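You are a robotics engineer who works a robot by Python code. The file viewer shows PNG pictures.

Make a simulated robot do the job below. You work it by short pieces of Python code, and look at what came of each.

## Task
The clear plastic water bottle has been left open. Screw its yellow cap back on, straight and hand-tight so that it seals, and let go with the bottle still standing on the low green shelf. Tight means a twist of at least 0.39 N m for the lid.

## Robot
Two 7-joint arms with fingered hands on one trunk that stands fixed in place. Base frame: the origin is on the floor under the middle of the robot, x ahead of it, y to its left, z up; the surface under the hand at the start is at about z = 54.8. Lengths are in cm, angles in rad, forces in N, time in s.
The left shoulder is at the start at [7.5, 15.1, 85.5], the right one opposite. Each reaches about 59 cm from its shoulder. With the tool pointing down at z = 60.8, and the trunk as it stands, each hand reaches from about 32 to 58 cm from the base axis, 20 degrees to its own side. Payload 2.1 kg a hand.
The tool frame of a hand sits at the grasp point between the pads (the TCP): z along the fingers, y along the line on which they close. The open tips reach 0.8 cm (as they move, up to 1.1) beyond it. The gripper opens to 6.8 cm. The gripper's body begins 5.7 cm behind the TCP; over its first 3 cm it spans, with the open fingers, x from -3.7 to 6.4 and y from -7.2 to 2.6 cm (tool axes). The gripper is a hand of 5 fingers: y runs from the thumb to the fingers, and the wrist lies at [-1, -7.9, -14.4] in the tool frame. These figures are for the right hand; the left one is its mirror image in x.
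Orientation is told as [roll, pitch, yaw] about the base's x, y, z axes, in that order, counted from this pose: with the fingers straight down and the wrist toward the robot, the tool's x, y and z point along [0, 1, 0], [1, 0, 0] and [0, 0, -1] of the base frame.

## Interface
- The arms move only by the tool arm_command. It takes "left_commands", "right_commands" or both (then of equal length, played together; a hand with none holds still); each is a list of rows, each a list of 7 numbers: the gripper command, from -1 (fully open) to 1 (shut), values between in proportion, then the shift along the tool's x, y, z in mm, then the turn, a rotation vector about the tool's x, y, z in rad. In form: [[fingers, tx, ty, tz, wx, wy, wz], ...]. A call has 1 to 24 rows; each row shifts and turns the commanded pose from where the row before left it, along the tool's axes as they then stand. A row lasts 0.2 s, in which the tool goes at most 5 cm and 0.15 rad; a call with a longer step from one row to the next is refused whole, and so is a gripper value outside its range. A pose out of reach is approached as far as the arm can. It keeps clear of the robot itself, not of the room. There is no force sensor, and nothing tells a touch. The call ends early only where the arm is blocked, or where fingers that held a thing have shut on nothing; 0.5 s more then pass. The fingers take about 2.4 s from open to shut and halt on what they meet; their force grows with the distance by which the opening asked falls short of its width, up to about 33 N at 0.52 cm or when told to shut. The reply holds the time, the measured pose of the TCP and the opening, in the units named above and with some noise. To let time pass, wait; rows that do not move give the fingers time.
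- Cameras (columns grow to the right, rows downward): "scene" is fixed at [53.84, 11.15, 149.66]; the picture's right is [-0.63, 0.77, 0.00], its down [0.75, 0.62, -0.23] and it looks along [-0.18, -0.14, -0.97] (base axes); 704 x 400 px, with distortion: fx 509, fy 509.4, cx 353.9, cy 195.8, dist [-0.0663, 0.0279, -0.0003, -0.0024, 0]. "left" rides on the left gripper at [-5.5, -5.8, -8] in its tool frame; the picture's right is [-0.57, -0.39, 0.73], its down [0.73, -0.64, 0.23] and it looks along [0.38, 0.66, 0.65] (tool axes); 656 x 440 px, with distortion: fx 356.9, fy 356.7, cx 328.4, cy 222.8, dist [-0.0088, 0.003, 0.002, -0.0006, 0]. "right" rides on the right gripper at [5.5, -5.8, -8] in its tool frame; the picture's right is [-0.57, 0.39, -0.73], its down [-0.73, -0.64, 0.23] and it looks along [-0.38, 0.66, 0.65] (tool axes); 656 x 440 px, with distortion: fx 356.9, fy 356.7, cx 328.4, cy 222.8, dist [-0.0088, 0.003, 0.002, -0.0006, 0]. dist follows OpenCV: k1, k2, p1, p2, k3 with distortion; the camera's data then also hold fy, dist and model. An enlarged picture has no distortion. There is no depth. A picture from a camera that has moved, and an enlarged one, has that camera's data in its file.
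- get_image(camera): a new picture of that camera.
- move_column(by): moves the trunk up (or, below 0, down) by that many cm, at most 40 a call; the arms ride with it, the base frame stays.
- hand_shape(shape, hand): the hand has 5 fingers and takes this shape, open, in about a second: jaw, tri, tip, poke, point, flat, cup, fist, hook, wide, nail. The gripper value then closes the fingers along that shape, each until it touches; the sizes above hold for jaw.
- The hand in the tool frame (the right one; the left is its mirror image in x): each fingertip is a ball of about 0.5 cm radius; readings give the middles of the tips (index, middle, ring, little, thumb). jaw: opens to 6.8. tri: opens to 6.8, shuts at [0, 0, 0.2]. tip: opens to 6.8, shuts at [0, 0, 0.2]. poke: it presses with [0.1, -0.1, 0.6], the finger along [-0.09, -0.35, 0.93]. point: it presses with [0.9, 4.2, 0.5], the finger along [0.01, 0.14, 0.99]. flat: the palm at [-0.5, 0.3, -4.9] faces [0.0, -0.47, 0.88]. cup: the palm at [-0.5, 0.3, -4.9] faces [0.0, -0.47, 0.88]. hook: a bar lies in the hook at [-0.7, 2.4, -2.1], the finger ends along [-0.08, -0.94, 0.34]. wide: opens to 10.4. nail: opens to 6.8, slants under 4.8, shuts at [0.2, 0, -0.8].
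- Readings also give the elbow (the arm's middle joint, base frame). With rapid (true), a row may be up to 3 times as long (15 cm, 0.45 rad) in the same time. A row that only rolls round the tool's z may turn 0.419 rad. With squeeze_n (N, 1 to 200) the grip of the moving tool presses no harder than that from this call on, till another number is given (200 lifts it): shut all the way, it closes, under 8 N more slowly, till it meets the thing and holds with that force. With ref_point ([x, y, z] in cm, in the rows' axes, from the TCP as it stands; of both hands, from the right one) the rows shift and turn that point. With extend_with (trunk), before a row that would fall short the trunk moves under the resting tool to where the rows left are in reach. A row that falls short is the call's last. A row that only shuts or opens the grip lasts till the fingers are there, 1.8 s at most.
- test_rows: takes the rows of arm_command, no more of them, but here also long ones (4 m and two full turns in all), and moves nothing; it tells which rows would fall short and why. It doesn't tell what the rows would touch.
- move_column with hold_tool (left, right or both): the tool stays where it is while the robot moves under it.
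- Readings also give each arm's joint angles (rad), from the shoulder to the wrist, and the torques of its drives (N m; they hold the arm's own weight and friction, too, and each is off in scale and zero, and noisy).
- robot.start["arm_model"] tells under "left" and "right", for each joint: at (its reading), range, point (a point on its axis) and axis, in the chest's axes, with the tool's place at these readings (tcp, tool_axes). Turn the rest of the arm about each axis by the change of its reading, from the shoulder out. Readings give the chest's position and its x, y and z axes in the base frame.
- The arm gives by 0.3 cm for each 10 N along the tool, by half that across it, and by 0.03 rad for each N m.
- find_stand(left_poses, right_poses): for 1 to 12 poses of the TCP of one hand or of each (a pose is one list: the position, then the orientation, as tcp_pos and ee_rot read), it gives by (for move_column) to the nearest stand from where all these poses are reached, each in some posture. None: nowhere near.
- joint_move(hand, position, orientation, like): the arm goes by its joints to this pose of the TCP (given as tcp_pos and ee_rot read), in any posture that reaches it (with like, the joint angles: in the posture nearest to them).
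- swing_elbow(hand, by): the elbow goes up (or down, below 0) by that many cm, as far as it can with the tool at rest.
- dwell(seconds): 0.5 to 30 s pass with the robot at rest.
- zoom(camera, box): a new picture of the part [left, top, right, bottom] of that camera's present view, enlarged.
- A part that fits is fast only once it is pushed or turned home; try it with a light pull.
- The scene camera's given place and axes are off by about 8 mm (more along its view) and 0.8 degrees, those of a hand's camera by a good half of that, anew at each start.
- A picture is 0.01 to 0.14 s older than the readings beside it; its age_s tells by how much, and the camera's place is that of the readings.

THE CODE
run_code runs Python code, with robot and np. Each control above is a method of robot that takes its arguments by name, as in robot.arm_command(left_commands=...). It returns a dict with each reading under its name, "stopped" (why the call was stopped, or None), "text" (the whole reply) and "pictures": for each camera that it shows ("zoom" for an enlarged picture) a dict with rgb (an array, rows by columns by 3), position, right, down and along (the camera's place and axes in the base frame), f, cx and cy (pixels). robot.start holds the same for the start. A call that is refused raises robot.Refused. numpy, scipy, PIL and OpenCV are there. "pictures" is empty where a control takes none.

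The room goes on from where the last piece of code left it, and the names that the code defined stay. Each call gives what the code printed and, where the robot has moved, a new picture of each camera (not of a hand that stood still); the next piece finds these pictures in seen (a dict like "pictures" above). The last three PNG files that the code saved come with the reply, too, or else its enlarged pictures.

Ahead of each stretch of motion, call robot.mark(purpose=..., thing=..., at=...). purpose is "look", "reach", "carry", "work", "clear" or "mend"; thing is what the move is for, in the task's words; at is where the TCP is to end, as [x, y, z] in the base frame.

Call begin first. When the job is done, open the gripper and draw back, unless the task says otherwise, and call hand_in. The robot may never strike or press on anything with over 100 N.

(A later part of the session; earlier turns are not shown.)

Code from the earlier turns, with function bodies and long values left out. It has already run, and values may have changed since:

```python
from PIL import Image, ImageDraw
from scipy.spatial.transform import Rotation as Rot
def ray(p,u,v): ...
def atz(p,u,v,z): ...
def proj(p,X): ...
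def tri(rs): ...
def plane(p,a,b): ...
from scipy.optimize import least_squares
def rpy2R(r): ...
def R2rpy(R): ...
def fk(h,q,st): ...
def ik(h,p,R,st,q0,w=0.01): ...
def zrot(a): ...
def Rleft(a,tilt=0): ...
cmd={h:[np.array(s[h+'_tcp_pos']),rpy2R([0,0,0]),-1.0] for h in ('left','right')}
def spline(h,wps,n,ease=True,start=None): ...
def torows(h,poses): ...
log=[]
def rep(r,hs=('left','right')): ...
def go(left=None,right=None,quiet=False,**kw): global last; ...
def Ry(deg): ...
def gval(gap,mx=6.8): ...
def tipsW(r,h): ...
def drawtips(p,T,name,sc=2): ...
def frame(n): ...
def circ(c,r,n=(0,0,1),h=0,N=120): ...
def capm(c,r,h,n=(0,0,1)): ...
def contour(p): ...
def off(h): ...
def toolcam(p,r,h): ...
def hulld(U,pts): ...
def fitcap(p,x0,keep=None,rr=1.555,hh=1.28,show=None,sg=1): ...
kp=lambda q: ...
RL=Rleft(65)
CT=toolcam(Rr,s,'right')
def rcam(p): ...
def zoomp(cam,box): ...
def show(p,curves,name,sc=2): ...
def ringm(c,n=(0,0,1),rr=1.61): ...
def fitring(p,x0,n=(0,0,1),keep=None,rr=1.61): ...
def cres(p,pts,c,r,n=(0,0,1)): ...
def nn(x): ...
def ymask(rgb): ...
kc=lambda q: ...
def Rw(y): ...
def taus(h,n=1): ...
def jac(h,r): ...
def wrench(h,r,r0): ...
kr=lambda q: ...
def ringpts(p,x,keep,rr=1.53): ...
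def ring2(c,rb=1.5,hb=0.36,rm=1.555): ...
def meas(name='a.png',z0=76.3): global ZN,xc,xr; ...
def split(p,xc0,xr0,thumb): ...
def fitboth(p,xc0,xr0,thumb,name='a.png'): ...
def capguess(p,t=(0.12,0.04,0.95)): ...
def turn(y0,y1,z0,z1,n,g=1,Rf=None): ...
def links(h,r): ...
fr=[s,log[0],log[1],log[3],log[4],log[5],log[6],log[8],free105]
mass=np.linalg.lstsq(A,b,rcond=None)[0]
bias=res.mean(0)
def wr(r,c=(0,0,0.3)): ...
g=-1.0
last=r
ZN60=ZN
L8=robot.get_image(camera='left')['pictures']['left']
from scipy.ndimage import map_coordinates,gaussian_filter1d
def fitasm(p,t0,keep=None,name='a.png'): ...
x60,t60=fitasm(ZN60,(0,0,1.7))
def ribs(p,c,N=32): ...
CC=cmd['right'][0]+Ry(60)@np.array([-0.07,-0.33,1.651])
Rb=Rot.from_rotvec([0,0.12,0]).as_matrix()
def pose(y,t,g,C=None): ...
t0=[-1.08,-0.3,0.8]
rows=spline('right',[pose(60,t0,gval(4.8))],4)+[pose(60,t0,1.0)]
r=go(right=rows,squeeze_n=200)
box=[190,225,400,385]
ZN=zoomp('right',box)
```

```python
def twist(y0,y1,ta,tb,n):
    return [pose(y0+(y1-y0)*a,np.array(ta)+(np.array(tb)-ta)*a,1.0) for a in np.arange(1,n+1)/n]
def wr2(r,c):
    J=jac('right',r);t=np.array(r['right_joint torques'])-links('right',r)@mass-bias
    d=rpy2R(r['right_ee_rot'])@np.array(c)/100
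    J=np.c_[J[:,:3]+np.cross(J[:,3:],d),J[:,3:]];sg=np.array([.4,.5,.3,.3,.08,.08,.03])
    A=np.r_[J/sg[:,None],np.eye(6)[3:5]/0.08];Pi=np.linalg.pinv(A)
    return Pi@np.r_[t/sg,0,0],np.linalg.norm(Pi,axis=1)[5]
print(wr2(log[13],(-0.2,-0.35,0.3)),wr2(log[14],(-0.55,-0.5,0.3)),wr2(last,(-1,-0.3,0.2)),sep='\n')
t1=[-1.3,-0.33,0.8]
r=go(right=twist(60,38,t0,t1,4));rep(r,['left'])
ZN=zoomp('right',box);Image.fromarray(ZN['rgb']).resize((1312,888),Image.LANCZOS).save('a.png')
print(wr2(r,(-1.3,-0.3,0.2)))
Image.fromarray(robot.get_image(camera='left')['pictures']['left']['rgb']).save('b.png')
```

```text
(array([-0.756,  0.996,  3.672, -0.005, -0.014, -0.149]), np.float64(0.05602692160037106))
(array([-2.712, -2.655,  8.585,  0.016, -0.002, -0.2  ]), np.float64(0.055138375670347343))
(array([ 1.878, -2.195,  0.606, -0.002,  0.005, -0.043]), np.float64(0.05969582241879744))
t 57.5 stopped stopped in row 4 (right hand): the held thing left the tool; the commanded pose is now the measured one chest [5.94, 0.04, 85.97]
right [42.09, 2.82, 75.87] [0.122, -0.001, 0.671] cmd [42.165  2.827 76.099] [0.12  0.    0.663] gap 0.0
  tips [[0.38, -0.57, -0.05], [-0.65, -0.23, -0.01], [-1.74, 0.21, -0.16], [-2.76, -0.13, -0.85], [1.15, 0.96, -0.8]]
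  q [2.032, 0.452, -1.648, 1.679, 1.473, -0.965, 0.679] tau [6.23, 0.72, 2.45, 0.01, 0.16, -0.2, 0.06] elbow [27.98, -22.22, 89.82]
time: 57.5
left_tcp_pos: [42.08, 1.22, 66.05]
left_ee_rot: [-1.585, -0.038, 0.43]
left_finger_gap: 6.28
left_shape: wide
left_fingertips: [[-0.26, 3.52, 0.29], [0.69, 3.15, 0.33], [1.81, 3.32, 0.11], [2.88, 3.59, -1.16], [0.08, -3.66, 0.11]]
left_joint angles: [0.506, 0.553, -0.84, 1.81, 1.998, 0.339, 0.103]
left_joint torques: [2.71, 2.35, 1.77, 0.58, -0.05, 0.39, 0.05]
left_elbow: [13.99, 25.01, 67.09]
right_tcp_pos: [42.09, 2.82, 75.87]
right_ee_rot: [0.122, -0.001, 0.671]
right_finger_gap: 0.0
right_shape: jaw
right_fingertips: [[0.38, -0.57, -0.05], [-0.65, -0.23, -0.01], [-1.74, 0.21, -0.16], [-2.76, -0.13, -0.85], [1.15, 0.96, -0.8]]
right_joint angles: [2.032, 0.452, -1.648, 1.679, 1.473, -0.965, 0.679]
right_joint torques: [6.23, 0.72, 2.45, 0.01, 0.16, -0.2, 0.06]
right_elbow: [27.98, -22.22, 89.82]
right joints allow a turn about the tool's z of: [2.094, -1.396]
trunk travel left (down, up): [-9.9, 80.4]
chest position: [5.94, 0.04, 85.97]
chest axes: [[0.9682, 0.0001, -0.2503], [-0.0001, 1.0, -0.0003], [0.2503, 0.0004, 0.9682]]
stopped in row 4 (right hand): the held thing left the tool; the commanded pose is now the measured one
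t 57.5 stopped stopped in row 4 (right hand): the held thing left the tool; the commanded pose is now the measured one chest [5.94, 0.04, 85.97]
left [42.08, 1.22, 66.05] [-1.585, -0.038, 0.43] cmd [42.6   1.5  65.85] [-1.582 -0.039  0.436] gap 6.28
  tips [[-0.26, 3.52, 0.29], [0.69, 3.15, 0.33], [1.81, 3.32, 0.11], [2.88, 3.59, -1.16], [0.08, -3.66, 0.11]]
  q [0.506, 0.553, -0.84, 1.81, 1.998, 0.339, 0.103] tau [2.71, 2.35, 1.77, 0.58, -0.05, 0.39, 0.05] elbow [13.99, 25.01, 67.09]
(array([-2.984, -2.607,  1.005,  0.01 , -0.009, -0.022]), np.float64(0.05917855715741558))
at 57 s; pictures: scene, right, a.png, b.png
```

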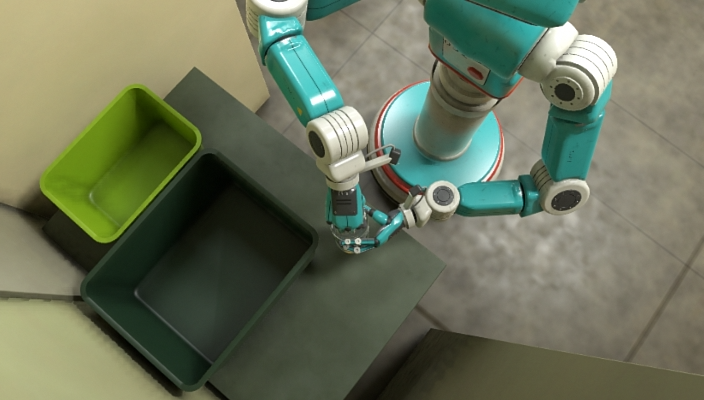

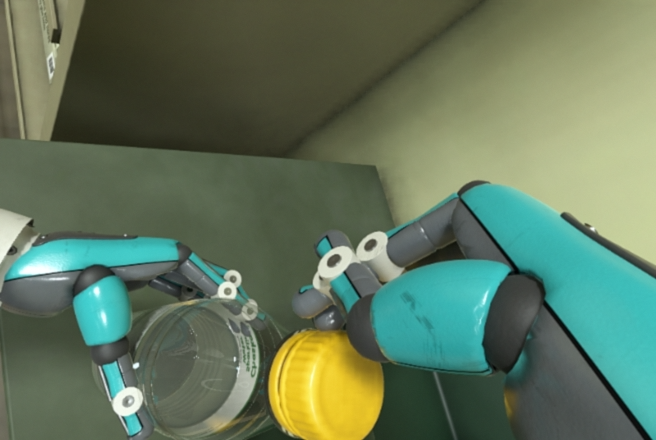

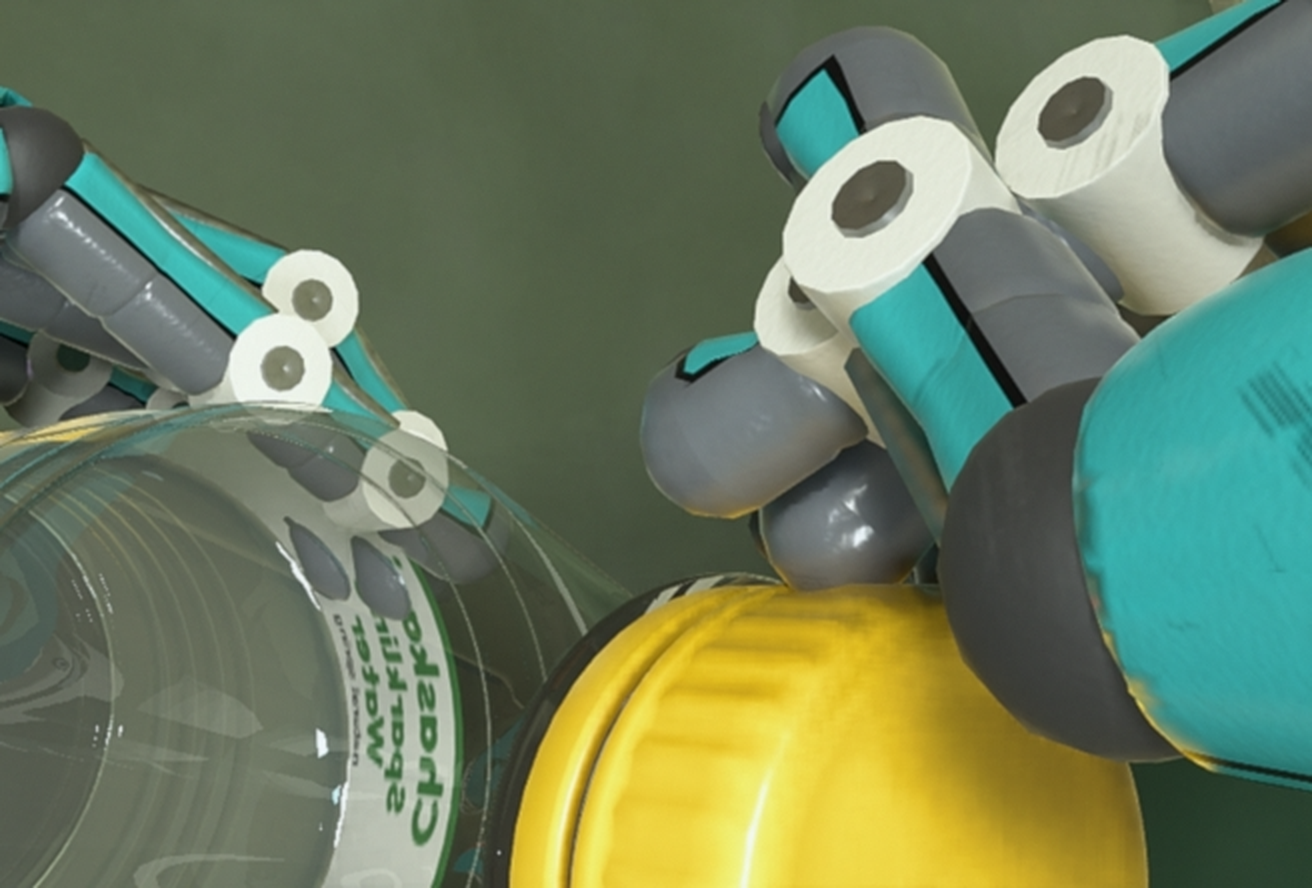

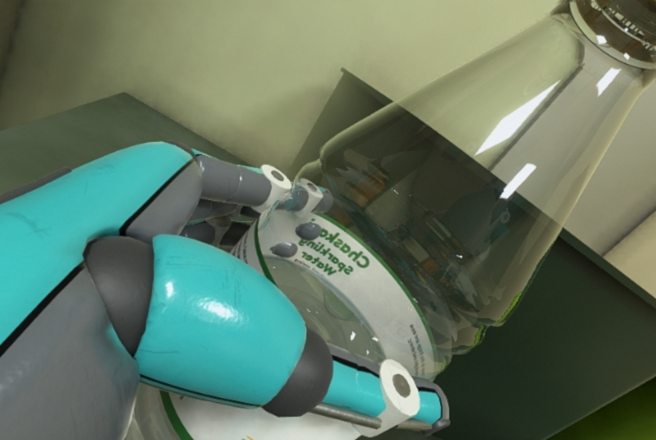

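```python
def sync(h): cmd[h][0]=np.array(last[h+'_tcp_pos']);cmd[h][1]=rpy2R(last[h+'_ee_rot'])
sync('right')
p,R,_=cmd['right']
robot.mark(purpose='mend',thing='yellow cap',at=[42.2,2.6,77.8])
rows=spline('right',[(p+R@np.array([0.3,0.7,-1.3]),R,0.7),(np.array([42.2,2.6,77.8]),Ry(70)@Rb,gval(5.0))],8)
rows+=[rows[-1]]
r=go(right=rows);rep(r,['left']);fr.append(r)
ZN=zoomp('right',[170,235,365,385])
x70,t70=fitasm(ZN,(-0.9,-0.6,2.5));print(ribs(ZN,x70[:3]))
ZF=zoomp('right',[35,245,270,410]);Image.fromarray(ZF['rgb']).resize((1312,888),Image.LANCZOS).save('c.png')
L9=robot.get_image(camera='left')['pictures']['left'];Image.fromarray(np.c_[L8['rgb'].transpose(0,2,1),L9['rgb'].transpose(0,2,1)].transpose(0,2,1)).save('b.png')
```

```text
t 59.8 stopped None chest [5.99, 0.05, 85.96]
right [42.14, 2.57, 77.83] [0.125, 0.0, 1.227] cmd [42.2  2.6 77.8] [0.12  0.    1.222] gap 5.13
  tips [[0.4, 2.98, 0.34], [-0.73, 2.89, 0.3], [-1.72, 3.02, 0.12], [-2.81, 3.11, -0.93], [-0.07, -2.98, 0.25]]
  q [1.918, 0.38, -1.421, 1.354, 1.881, -1.166, -0.23] tau [6.23, -0.35, 2.36, -0.48, 0.05, 0.23, -0.01] elbow [28.57, -20.92, 88.01]
t 59.8 stopped None chest [5.99, 0.05, 85.96]
left [42.18, 1.38, 66.15] [-1.585, -0.036, 0.432] cmd [42.6   1.5  65.85] [-1.582 -0.039  0.436] gap 6.18
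  tips [[-0.31, 3.56, 0.26], [0.66, 3.42, 0.38], [1.82, 3.41, 0.17], [2.89, 3.64, -1.21], [0.03, -3.3, 0.19]]
  q [0.504, 0.555, -0.836, 1.812, 1.997, 0.339, 0.105] tau [3.92, 1.62, 1.0, 1.79, -0.09, 0.07, -0.06] elbow [13.99, 25.01, 67.09]
cap [42.65   0.885 75.104  0.201] in tool [-1.214 -1.417  2.642] 2.4245101233544117
(np.float64(1.047203387826678), np.float64(2.4257300928765066))
at 60 s; pictures: scene, right, a.png, c.png, b.png
```

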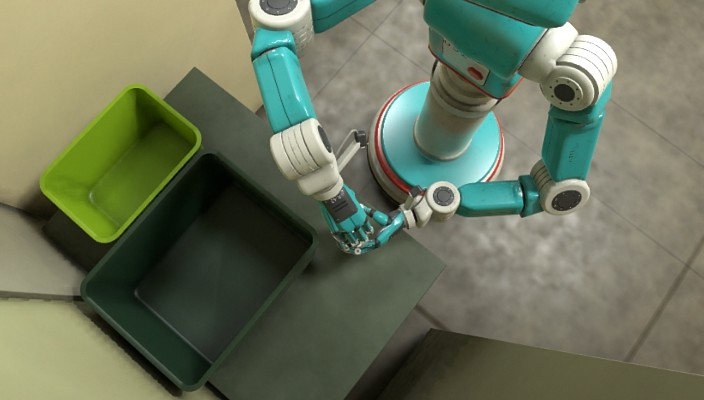

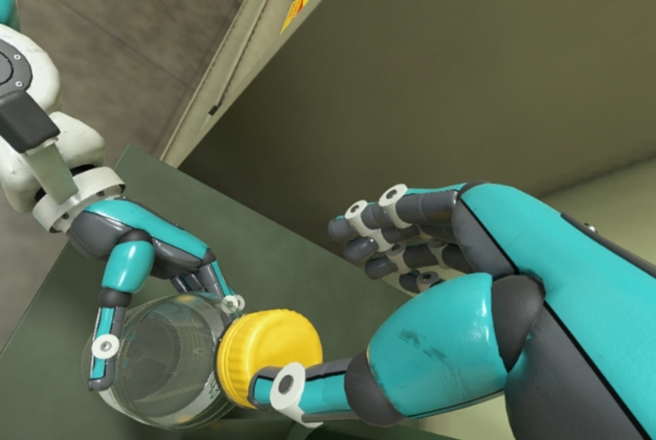

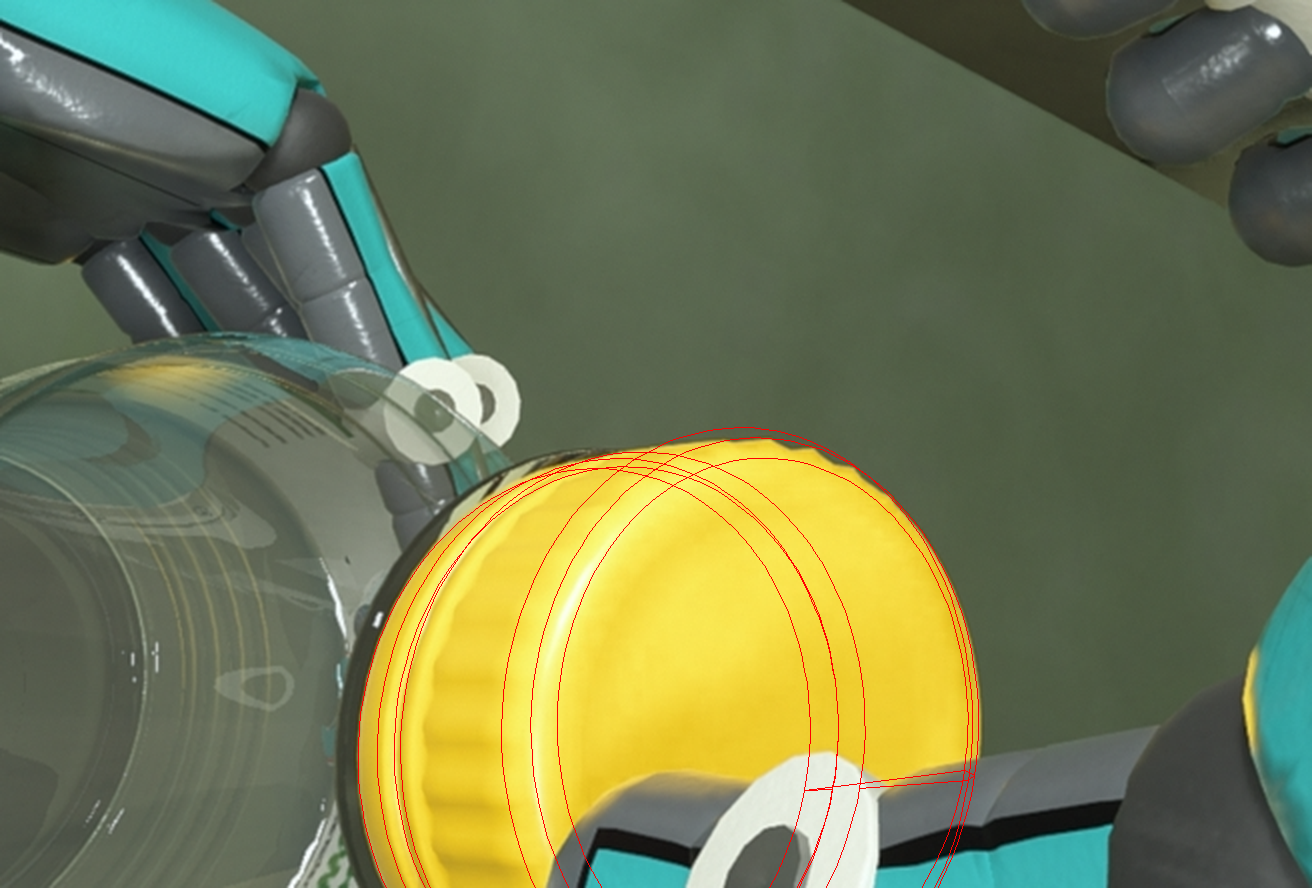

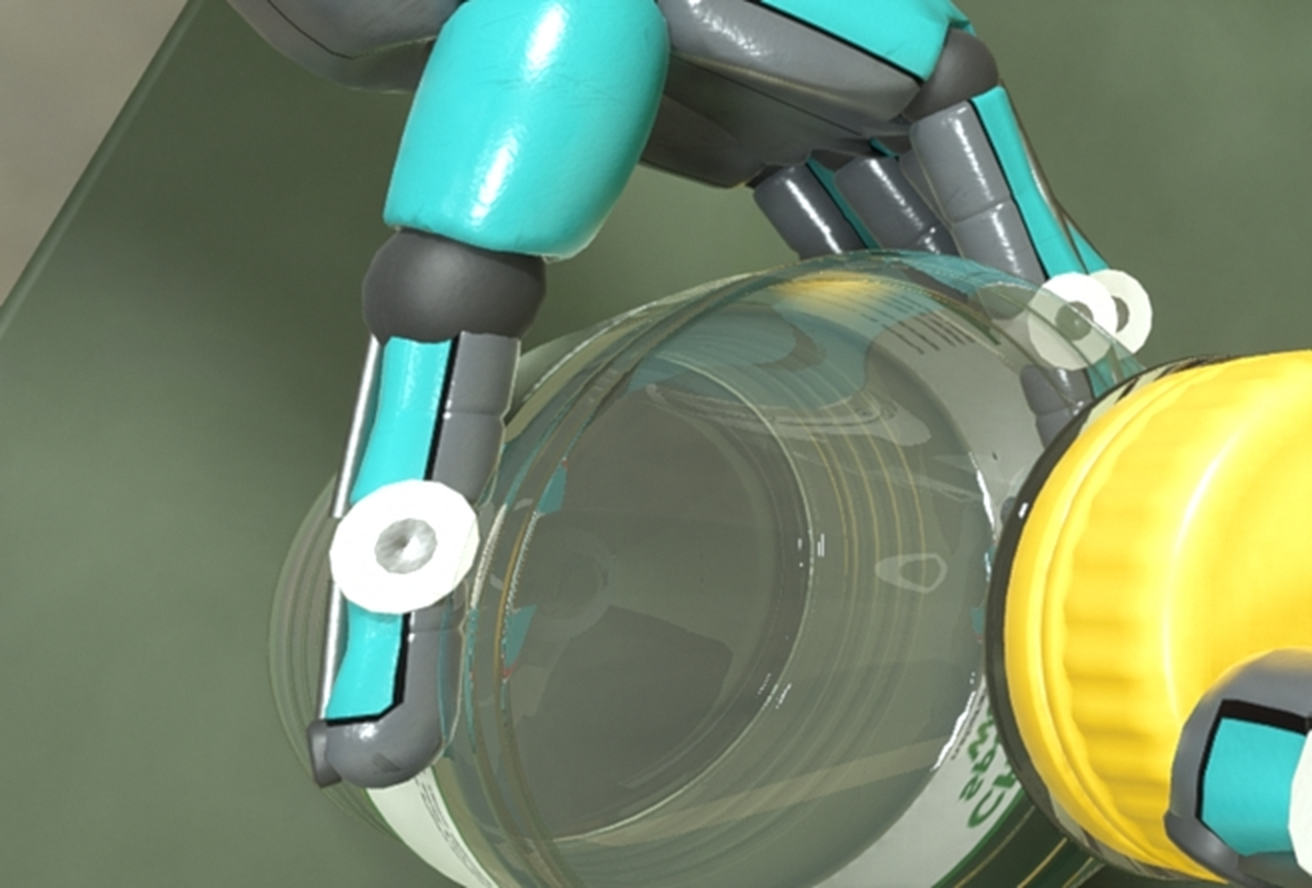

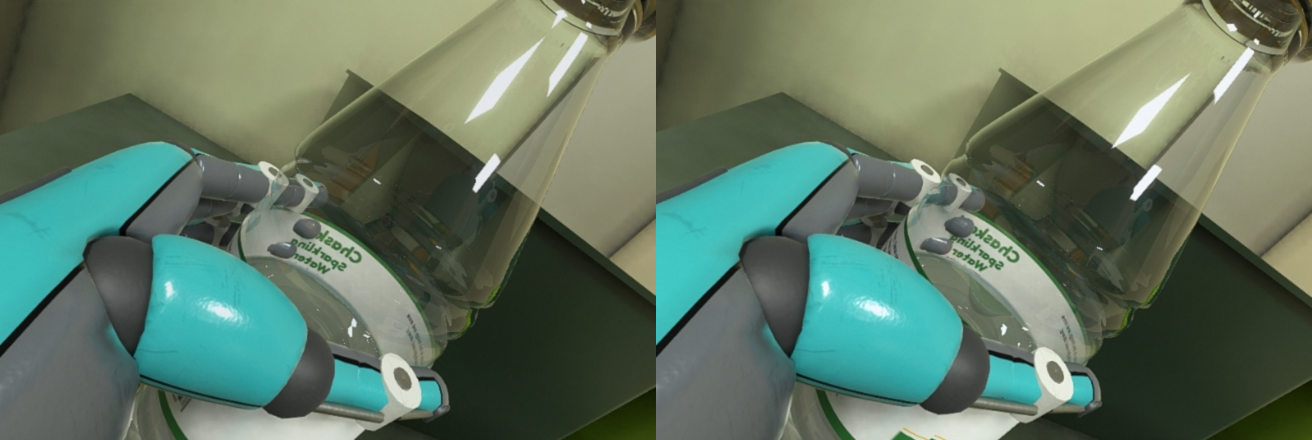

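```python
robot.mark(purpose='mend',thing='water bottle',at=[42.8,0.9,66.1])
sync('left');p,R,_=cmd['left'];RL4=R
rows=[(p,R,-0.25),(p,R,-0.45)]+spline('left',[(p+R@np.array([0,0.25,0.6]),R,-0.55)],3,start=(p,R,-0.5))
r=go(left=rows)
ZN=zoomp('right',[170,235,365,385])
x70,t70=fitasm(ZN,(-0.9,-0.6,2.5),keep=lambda q:((q[:,1]<375)|(q[:,0]<270))&(q[:,1]<440));print(ribs(ZN,x70[:3]))
ZS=zoomp('scene',[320,195,410,270]);Image.fromarray(ZS['rgb']).resize((1408,794),Image.LANCZOS).save('c.png')
Image.fromarray(robot.get_image(camera='right')['pictures']['right']['rgb']).resize((1312,880),Image.LANCZOS).save('b.png')
print('bottle in left tool',(x70[:3]-np.array(r['left_tcp_pos']))@RL)
```

```text
t 61.5 stopped None chest [5.97, -0.11, 86.05]
left [42.64, 0.86, 66.02] [-1.584, -0.039, 0.431] cmd [42.658  0.94  66.168] [-1.585 -0.036  0.432] gap 8.09
  tips [[-0.38, 4.56, -0.23], [0.8, 4.48, -0.14], [1.83, 4.47, -0.33], [2.89, 4.3, -1.52], [0.04, -4.56, -0.19]]
  q [0.524, 0.531, -0.843, 1.782, 1.997, 0.335, 0.101] tau [3.76, 0.62, 0.74, 1.5, -0.2, -0.05, 0.01] elbow [14.75, 24.27, 66.72]
cap [42.643  2.129 75.096  0.229] in tool [-0.787 -0.266  2.692] 0.293676118902863
(np.float64(-0.39016471931339897), np.float64(4.185902988197311))
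bottle in left tool [-9.076  0.539 -1.149]
at 62 s; pictures: scene, left, a.png, c.png, b.png
```

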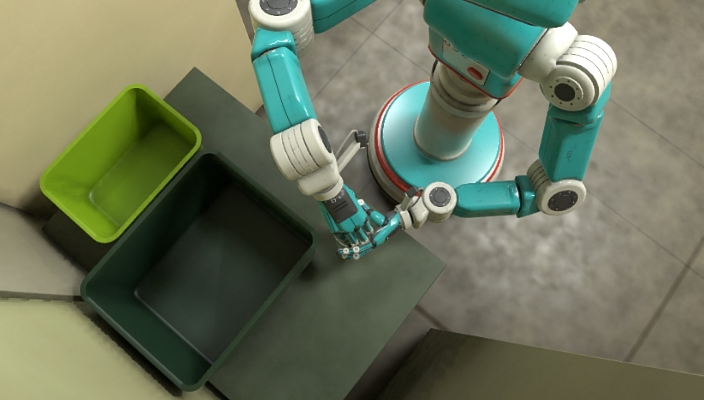

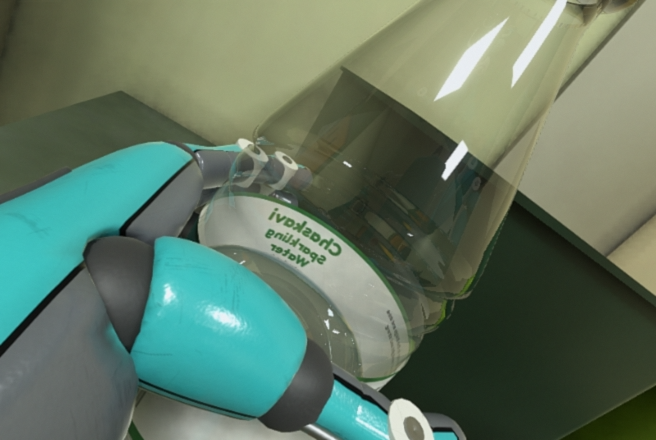

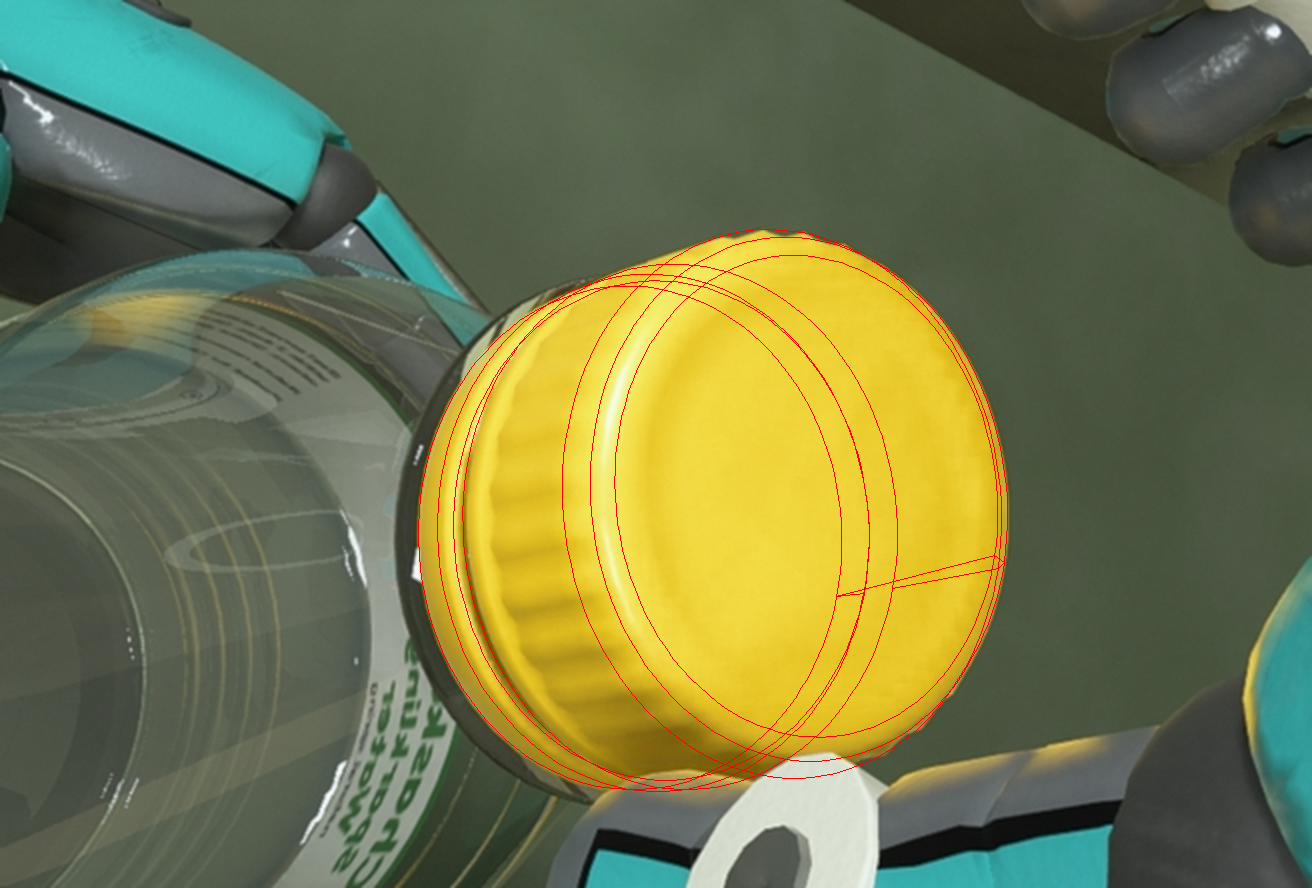

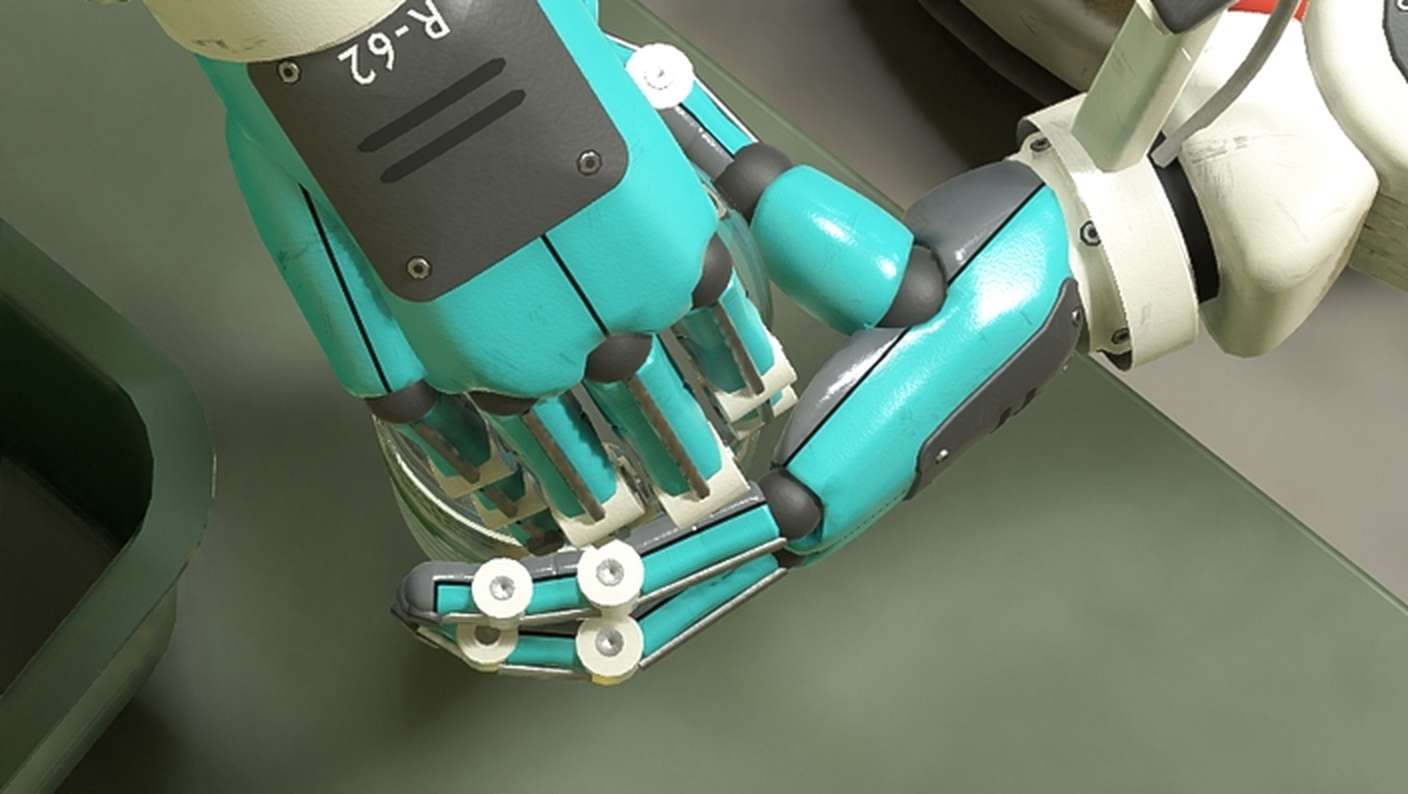

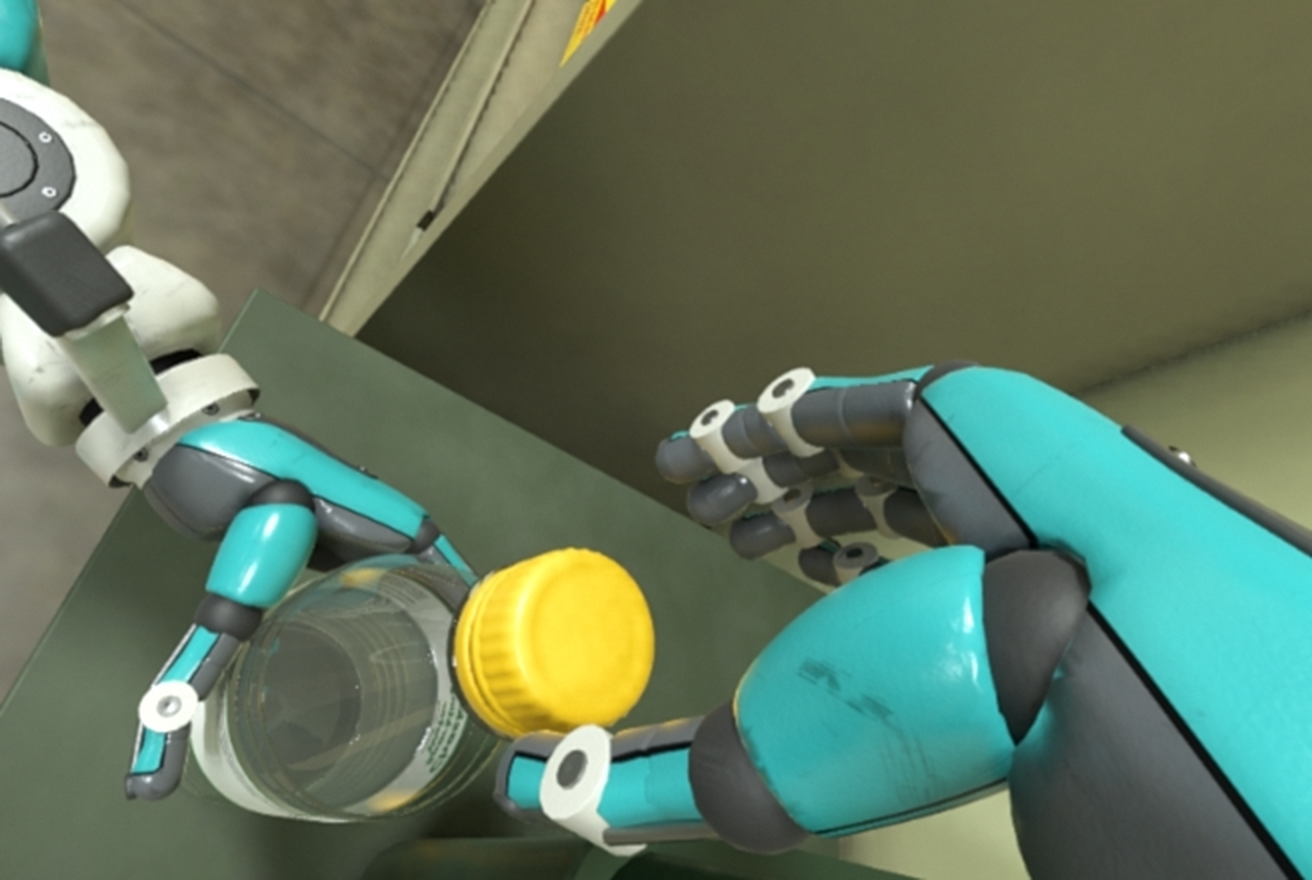

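```python
p,R,_=cmd['left'];p=p+R@np.array([0,0.2,0])
r=go(left=[(p,R,-0.45),(p,R,1.0),(p-[0,0,0.12],R,1.0)],squeeze_n=25)
ZN=zoomp('right',[170,235,365,385])
x70,t70=fitasm(ZN,(-0.9,-0.4,2.6),keep=lambda q:((q[:,1]<375)|(q[:,0]<270))&(q[:,1]<440));print(ribs(ZN,x70[:3]))
print('bottle in left tool',(x70[:3]-np.array(r['left_tcp_pos']))@RL)
Image.fromarray(robot.get_image(camera='right')['pictures']['right']['rgb']).resize((1312,880),Image.LANCZOS).save('b.png')
```

```text
t 62.6 stopped None chest [5.94, -0.11, 86.06]
left [42.8, 0.94, 65.91] [-1.582, -0.038, 0.43] cmd [42.839  1.023 66.055] [-1.585 -0.036  0.432] gap 7.45
  tips [[-0.34, 3.85, 0.1], [0.79, 4.0, 0.03], [1.82, 3.7, 0.03], [2.73, 4.0, -1.39], [-0.09, -3.65, 0.15]]
  q [0.524, 0.525, -0.834, 1.768, 1.979, 0.321, 0.115] tau [3.6, 1.53, 0.46, 1.36, 0.04, -0.02, -0.01] elbow [14.55, 24.32, 67.09]
cap [42.823  1.997 75.143  0.198] in tool [-0.999 -0.314  2.628] 0.32237478078141635
(np.float64(-1.117852229140781), np.float64(3.8825463438192944))
bottle in left tool [-9.233  0.468 -0.949]
at 63 s; pictures: scene, left, a.png, b.png
```

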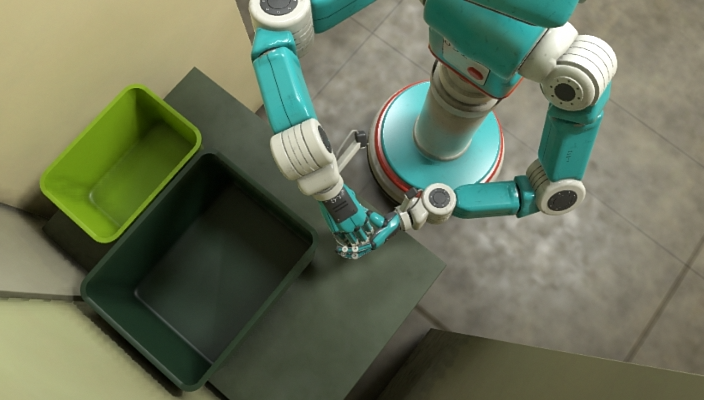

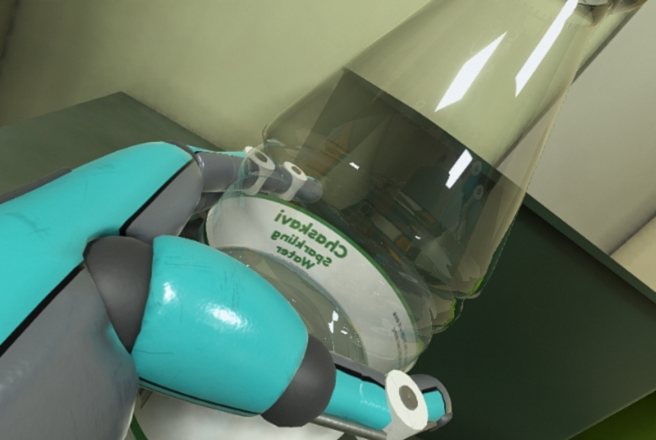

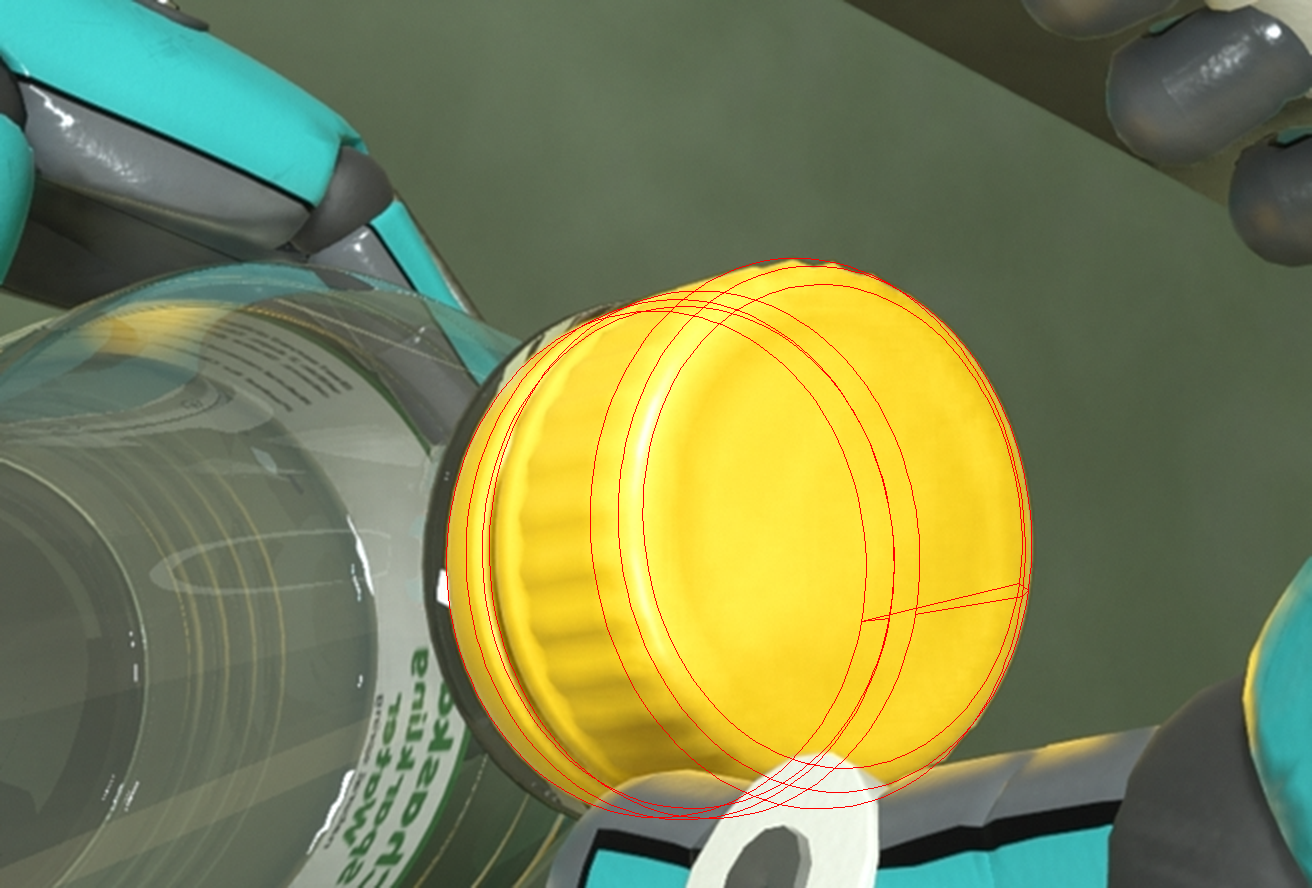

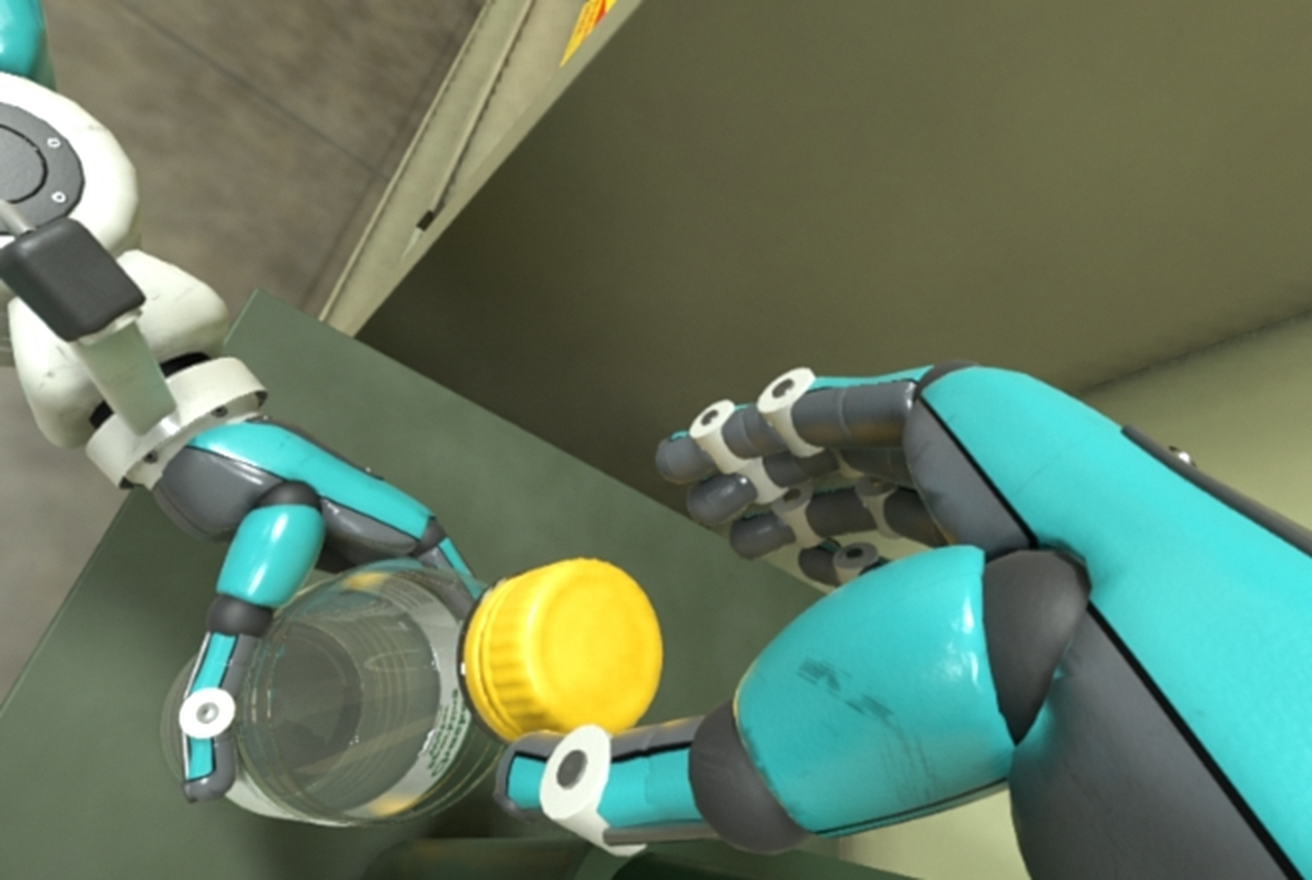

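```python
ZN=zoomp('right',[170,235,365,385])
x70,t70=fitasm(ZN,(-0.9,-0.4,2.6),keep=lambda q:((q[:,1]<375)|(q[:,0]<270))&(q[:,1]<440),name=None);print(ribs(ZN,x70[:3]))
LA=robot.get_image(camera='left')['pictures']['left']
CC=cmd['right'][0]+cmd['right'][1]@(t70-[0.15,0.15,0])
Rb=Rot.from_rotvec([0,0.10,0]).as_matrix()
t0=[-0.6,-0.25,0.82]
robot.mark(purpose='work',thing='yellow cap',at=[float(v) for v in pose(60,t0,1)[0]])
t1=[-0.72,-0.28,0.82]
rows=spline('right',[pose(70,t0,gval(4.6))],4)+[pose(70,t0,1.0)]+twist(70,56,t0,t1,4)
r=go(right=rows);rep(r,['left'])
ZN=zoomp('right',box);Image.fromarray(ZN['rgb']).resize((1312,888),Image.LANCZOS).save('a.png')
print(wr2(r,(-0.8,-0.3,0.2)))
Image.fromarray(robot.get_image(camera='left')['pictures']['left']['rgb']).save('b.png')
```

```text
cap [42.841  2.008 75.118  0.206] in tool [-1.015 -0.299  2.652] 0.3373574869913682
(np.float64(-1.0362992699566782), np.float64(3.9524123927181707))
t 66.8 stopped None chest [5.97, -0.12, 86.1]
right [42.33, 2.43, 75.96] [0.1, -0.001, 0.983] cmd [42.466  2.478 75.915] [0.1   0.    0.977] gap 1.38
  tips [[0.57, 0.9, 0.3], [-0.59, 1.3, 0.26], [-1.75, 0.63, -0.04], [-2.81, 0.48, -0.82], [-0.27, -2.21, 0.13]]
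  q [1.946, 0.443, -1.539, 1.534, 1.689, -1.004, 0.143] tau [6.47, -0.07, 3.25, -0.48, 0.1, 0.39, 0.16] elbow [28.28, -22.18, 88.44]
t 66.8 stopped None chest [5.97, -0.12, 86.1]
left [42.8, 0.91, 65.9] [-1.584, -0.036, 0.427] cmd [42.839  1.023 66.055] [-1.585 -0.036  0.432] gap 5.51
  tips [[-0.24, 3.46, 0.23], [0.76, 2.88, 0.29], [1.72, 2.92, 0.04], [2.85, 3.6, -1.24], [-0.15, -3.15, 0.21]]
  q [0.522, 0.524, -0.829, 1.765, 1.97, 0.314, 0.124] tau [4.12, 1.47, 1.15, 1.66, -0.17, 0.18, 0.04] elbow [14.55, 24.32, 67.09]
(array([-0.08 ,  0.905,  1.166,  0.014,  0.013, -0.122]), np.float64(0.059678783367740136))
at 67 s; pictures: scene, right, left, a.png, b.png
```

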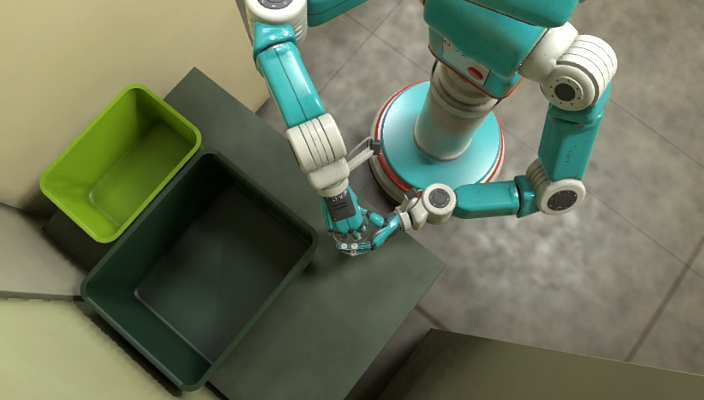

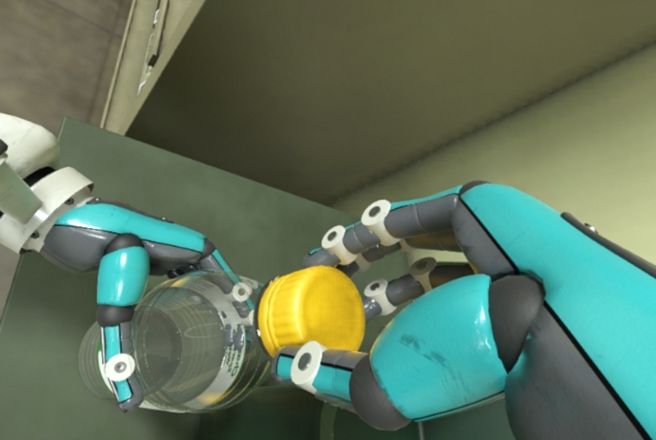

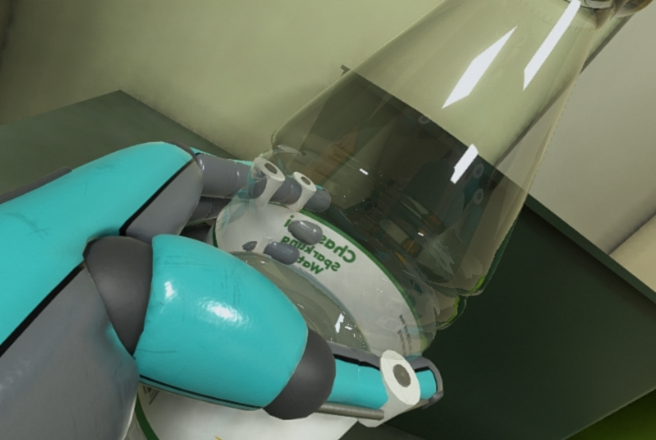

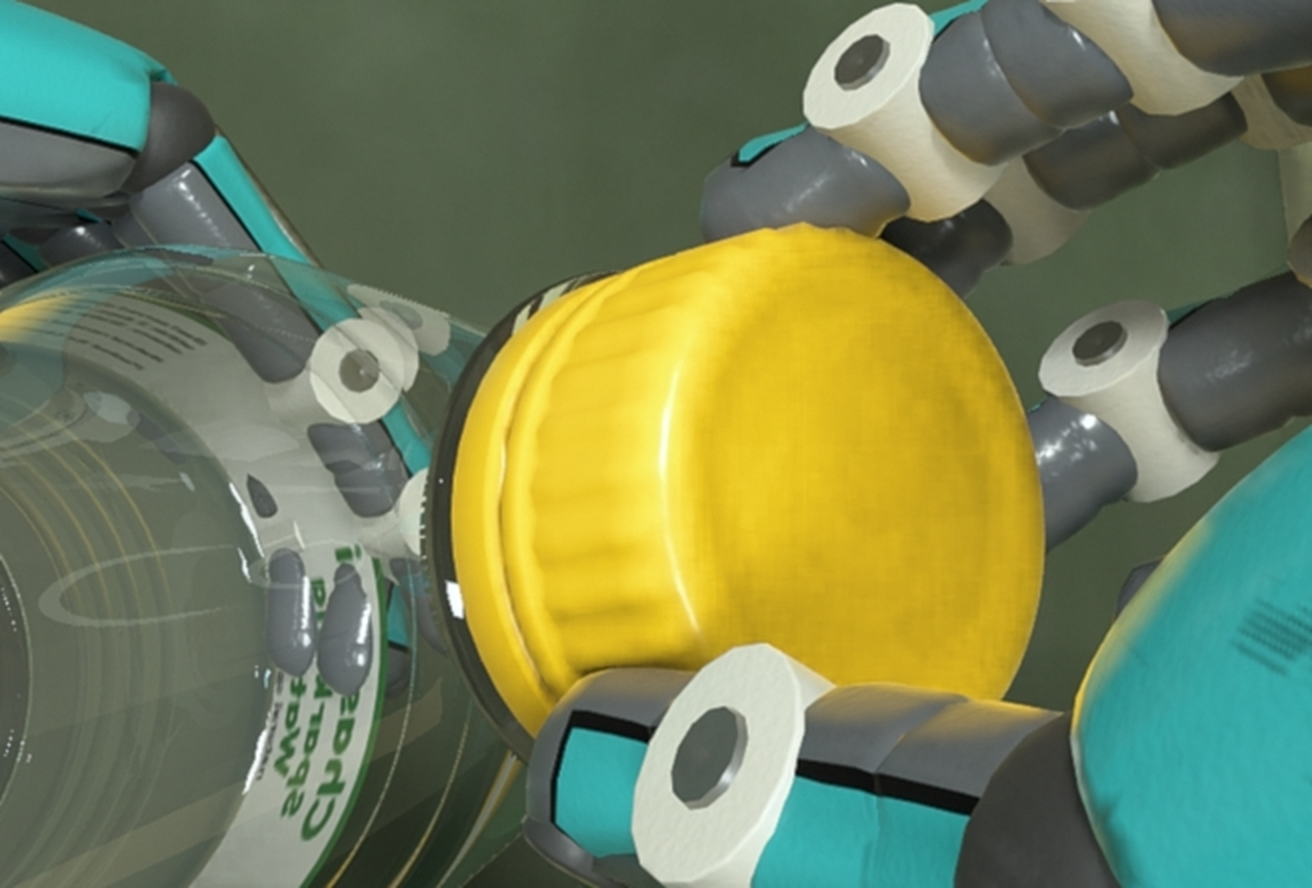

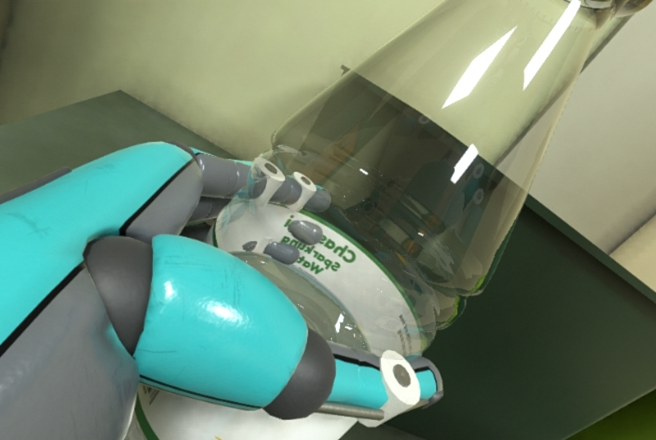

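```python
yaw=56;tc=np.array(t1)
def step(dy,dt=(0,0,0),n=3):
    global yaw,tc,ZN
    r=go(right=twist(yaw,yaw-dy,tc,tc+dt,n));yaw-=dy;tc=tc+dt;rep(r,['left'])
    ZN=zoomp('right',box);Image.fromarray(ZN['rgb']).resize((1312,888),Image.LANCZOS).save('a.png')
    print('wrench',wr2(r,(tc[0],tc[1],0.2)))
    x,t=fitasm(ZN,tc+[0.2,-0.05,0],keep=lambda q:(q[:,1]<325)|(q[:,0]<262),name=None);print('ribs',ribs(ZN,x[:3]))
    Image.fromarray(robot.get_image(camera='left')['pictures']['left']['rgb']).save('b.png')
    return r
x,t=fitasm(ZN,tc+[0.2,-0.05,0],keep=lambda q:(q[:,1]<325)|(q[:,0]<262),name=None);print('ribs',ribs(ZN,x[:3]))
r=step(14,(-0.1,-0.1,0))
```

```text
cap [42.858  1.895 74.971  0.154] in tool [-0.724 -0.253  0.929] 0.641235842133338
ribs (np.float64(-2.556645887637572), np.float64(2.525731743722149))
t 67.9 stopped None chest [5.96, -0.12, 86.1]
right [42.49, 2.65, 75.99] [0.1, -0.003, 0.742] cmd [42.627  2.691 75.925] [0.1   0.    0.733] gap 1.62
  tips [[0.51, 0.64, 0.15], [-0.84, 1.1, 0.3], [-1.83, 0.78, 0.0], [-2.81, 0.48, -0.82], [-0.76, -2.29, 0.11]]
  q [1.997, 0.449, -1.602, 1.637, 1.501, -0.984, 0.546] tau [6.45, 0.56, 3.0, -0.97, -0.02, 0.22, 0.26] elbow [28.01, -22.23, 89.38]
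t 67.9 stopped None chest [5.96, -0.12, 86.1]
left [42.79, 0.9, 65.92] [-1.584, -0.036, 0.42] cmd [42.839  1.023 66.055] [-1.585 -0.036  0.432] gap 5.35
  tips [[-0.41, 3.32, 0.14], [0.71, 2.86, 0.44], [1.72, 3.08, 0.13], [2.91, 3.59, -1.1], [0.03, -3.06, 0.23]]
  q [0.522, 0.527, -0.829, 1.765, 1.97, 0.305, 0.129] tau [3.84, 1.51, 1.42, 1.63, -0.13, 0.42, -0.08] elbow [14.55, 24.32, 67.09]
wrench (array([-0.055, -0.092,  1.173,  0.024,  0.024, -0.259]), np.float64(0.05919759257977965))
cap [43.033  1.773 74.751  0.25 ] in tool [-1.03  -0.259  0.984] 0.7240621781342724
ribs (np.float64(-3.99528408403644), np.float64(0.4719632454602694))
at 68 s; pictures: scene, right, a.png, b.png
```

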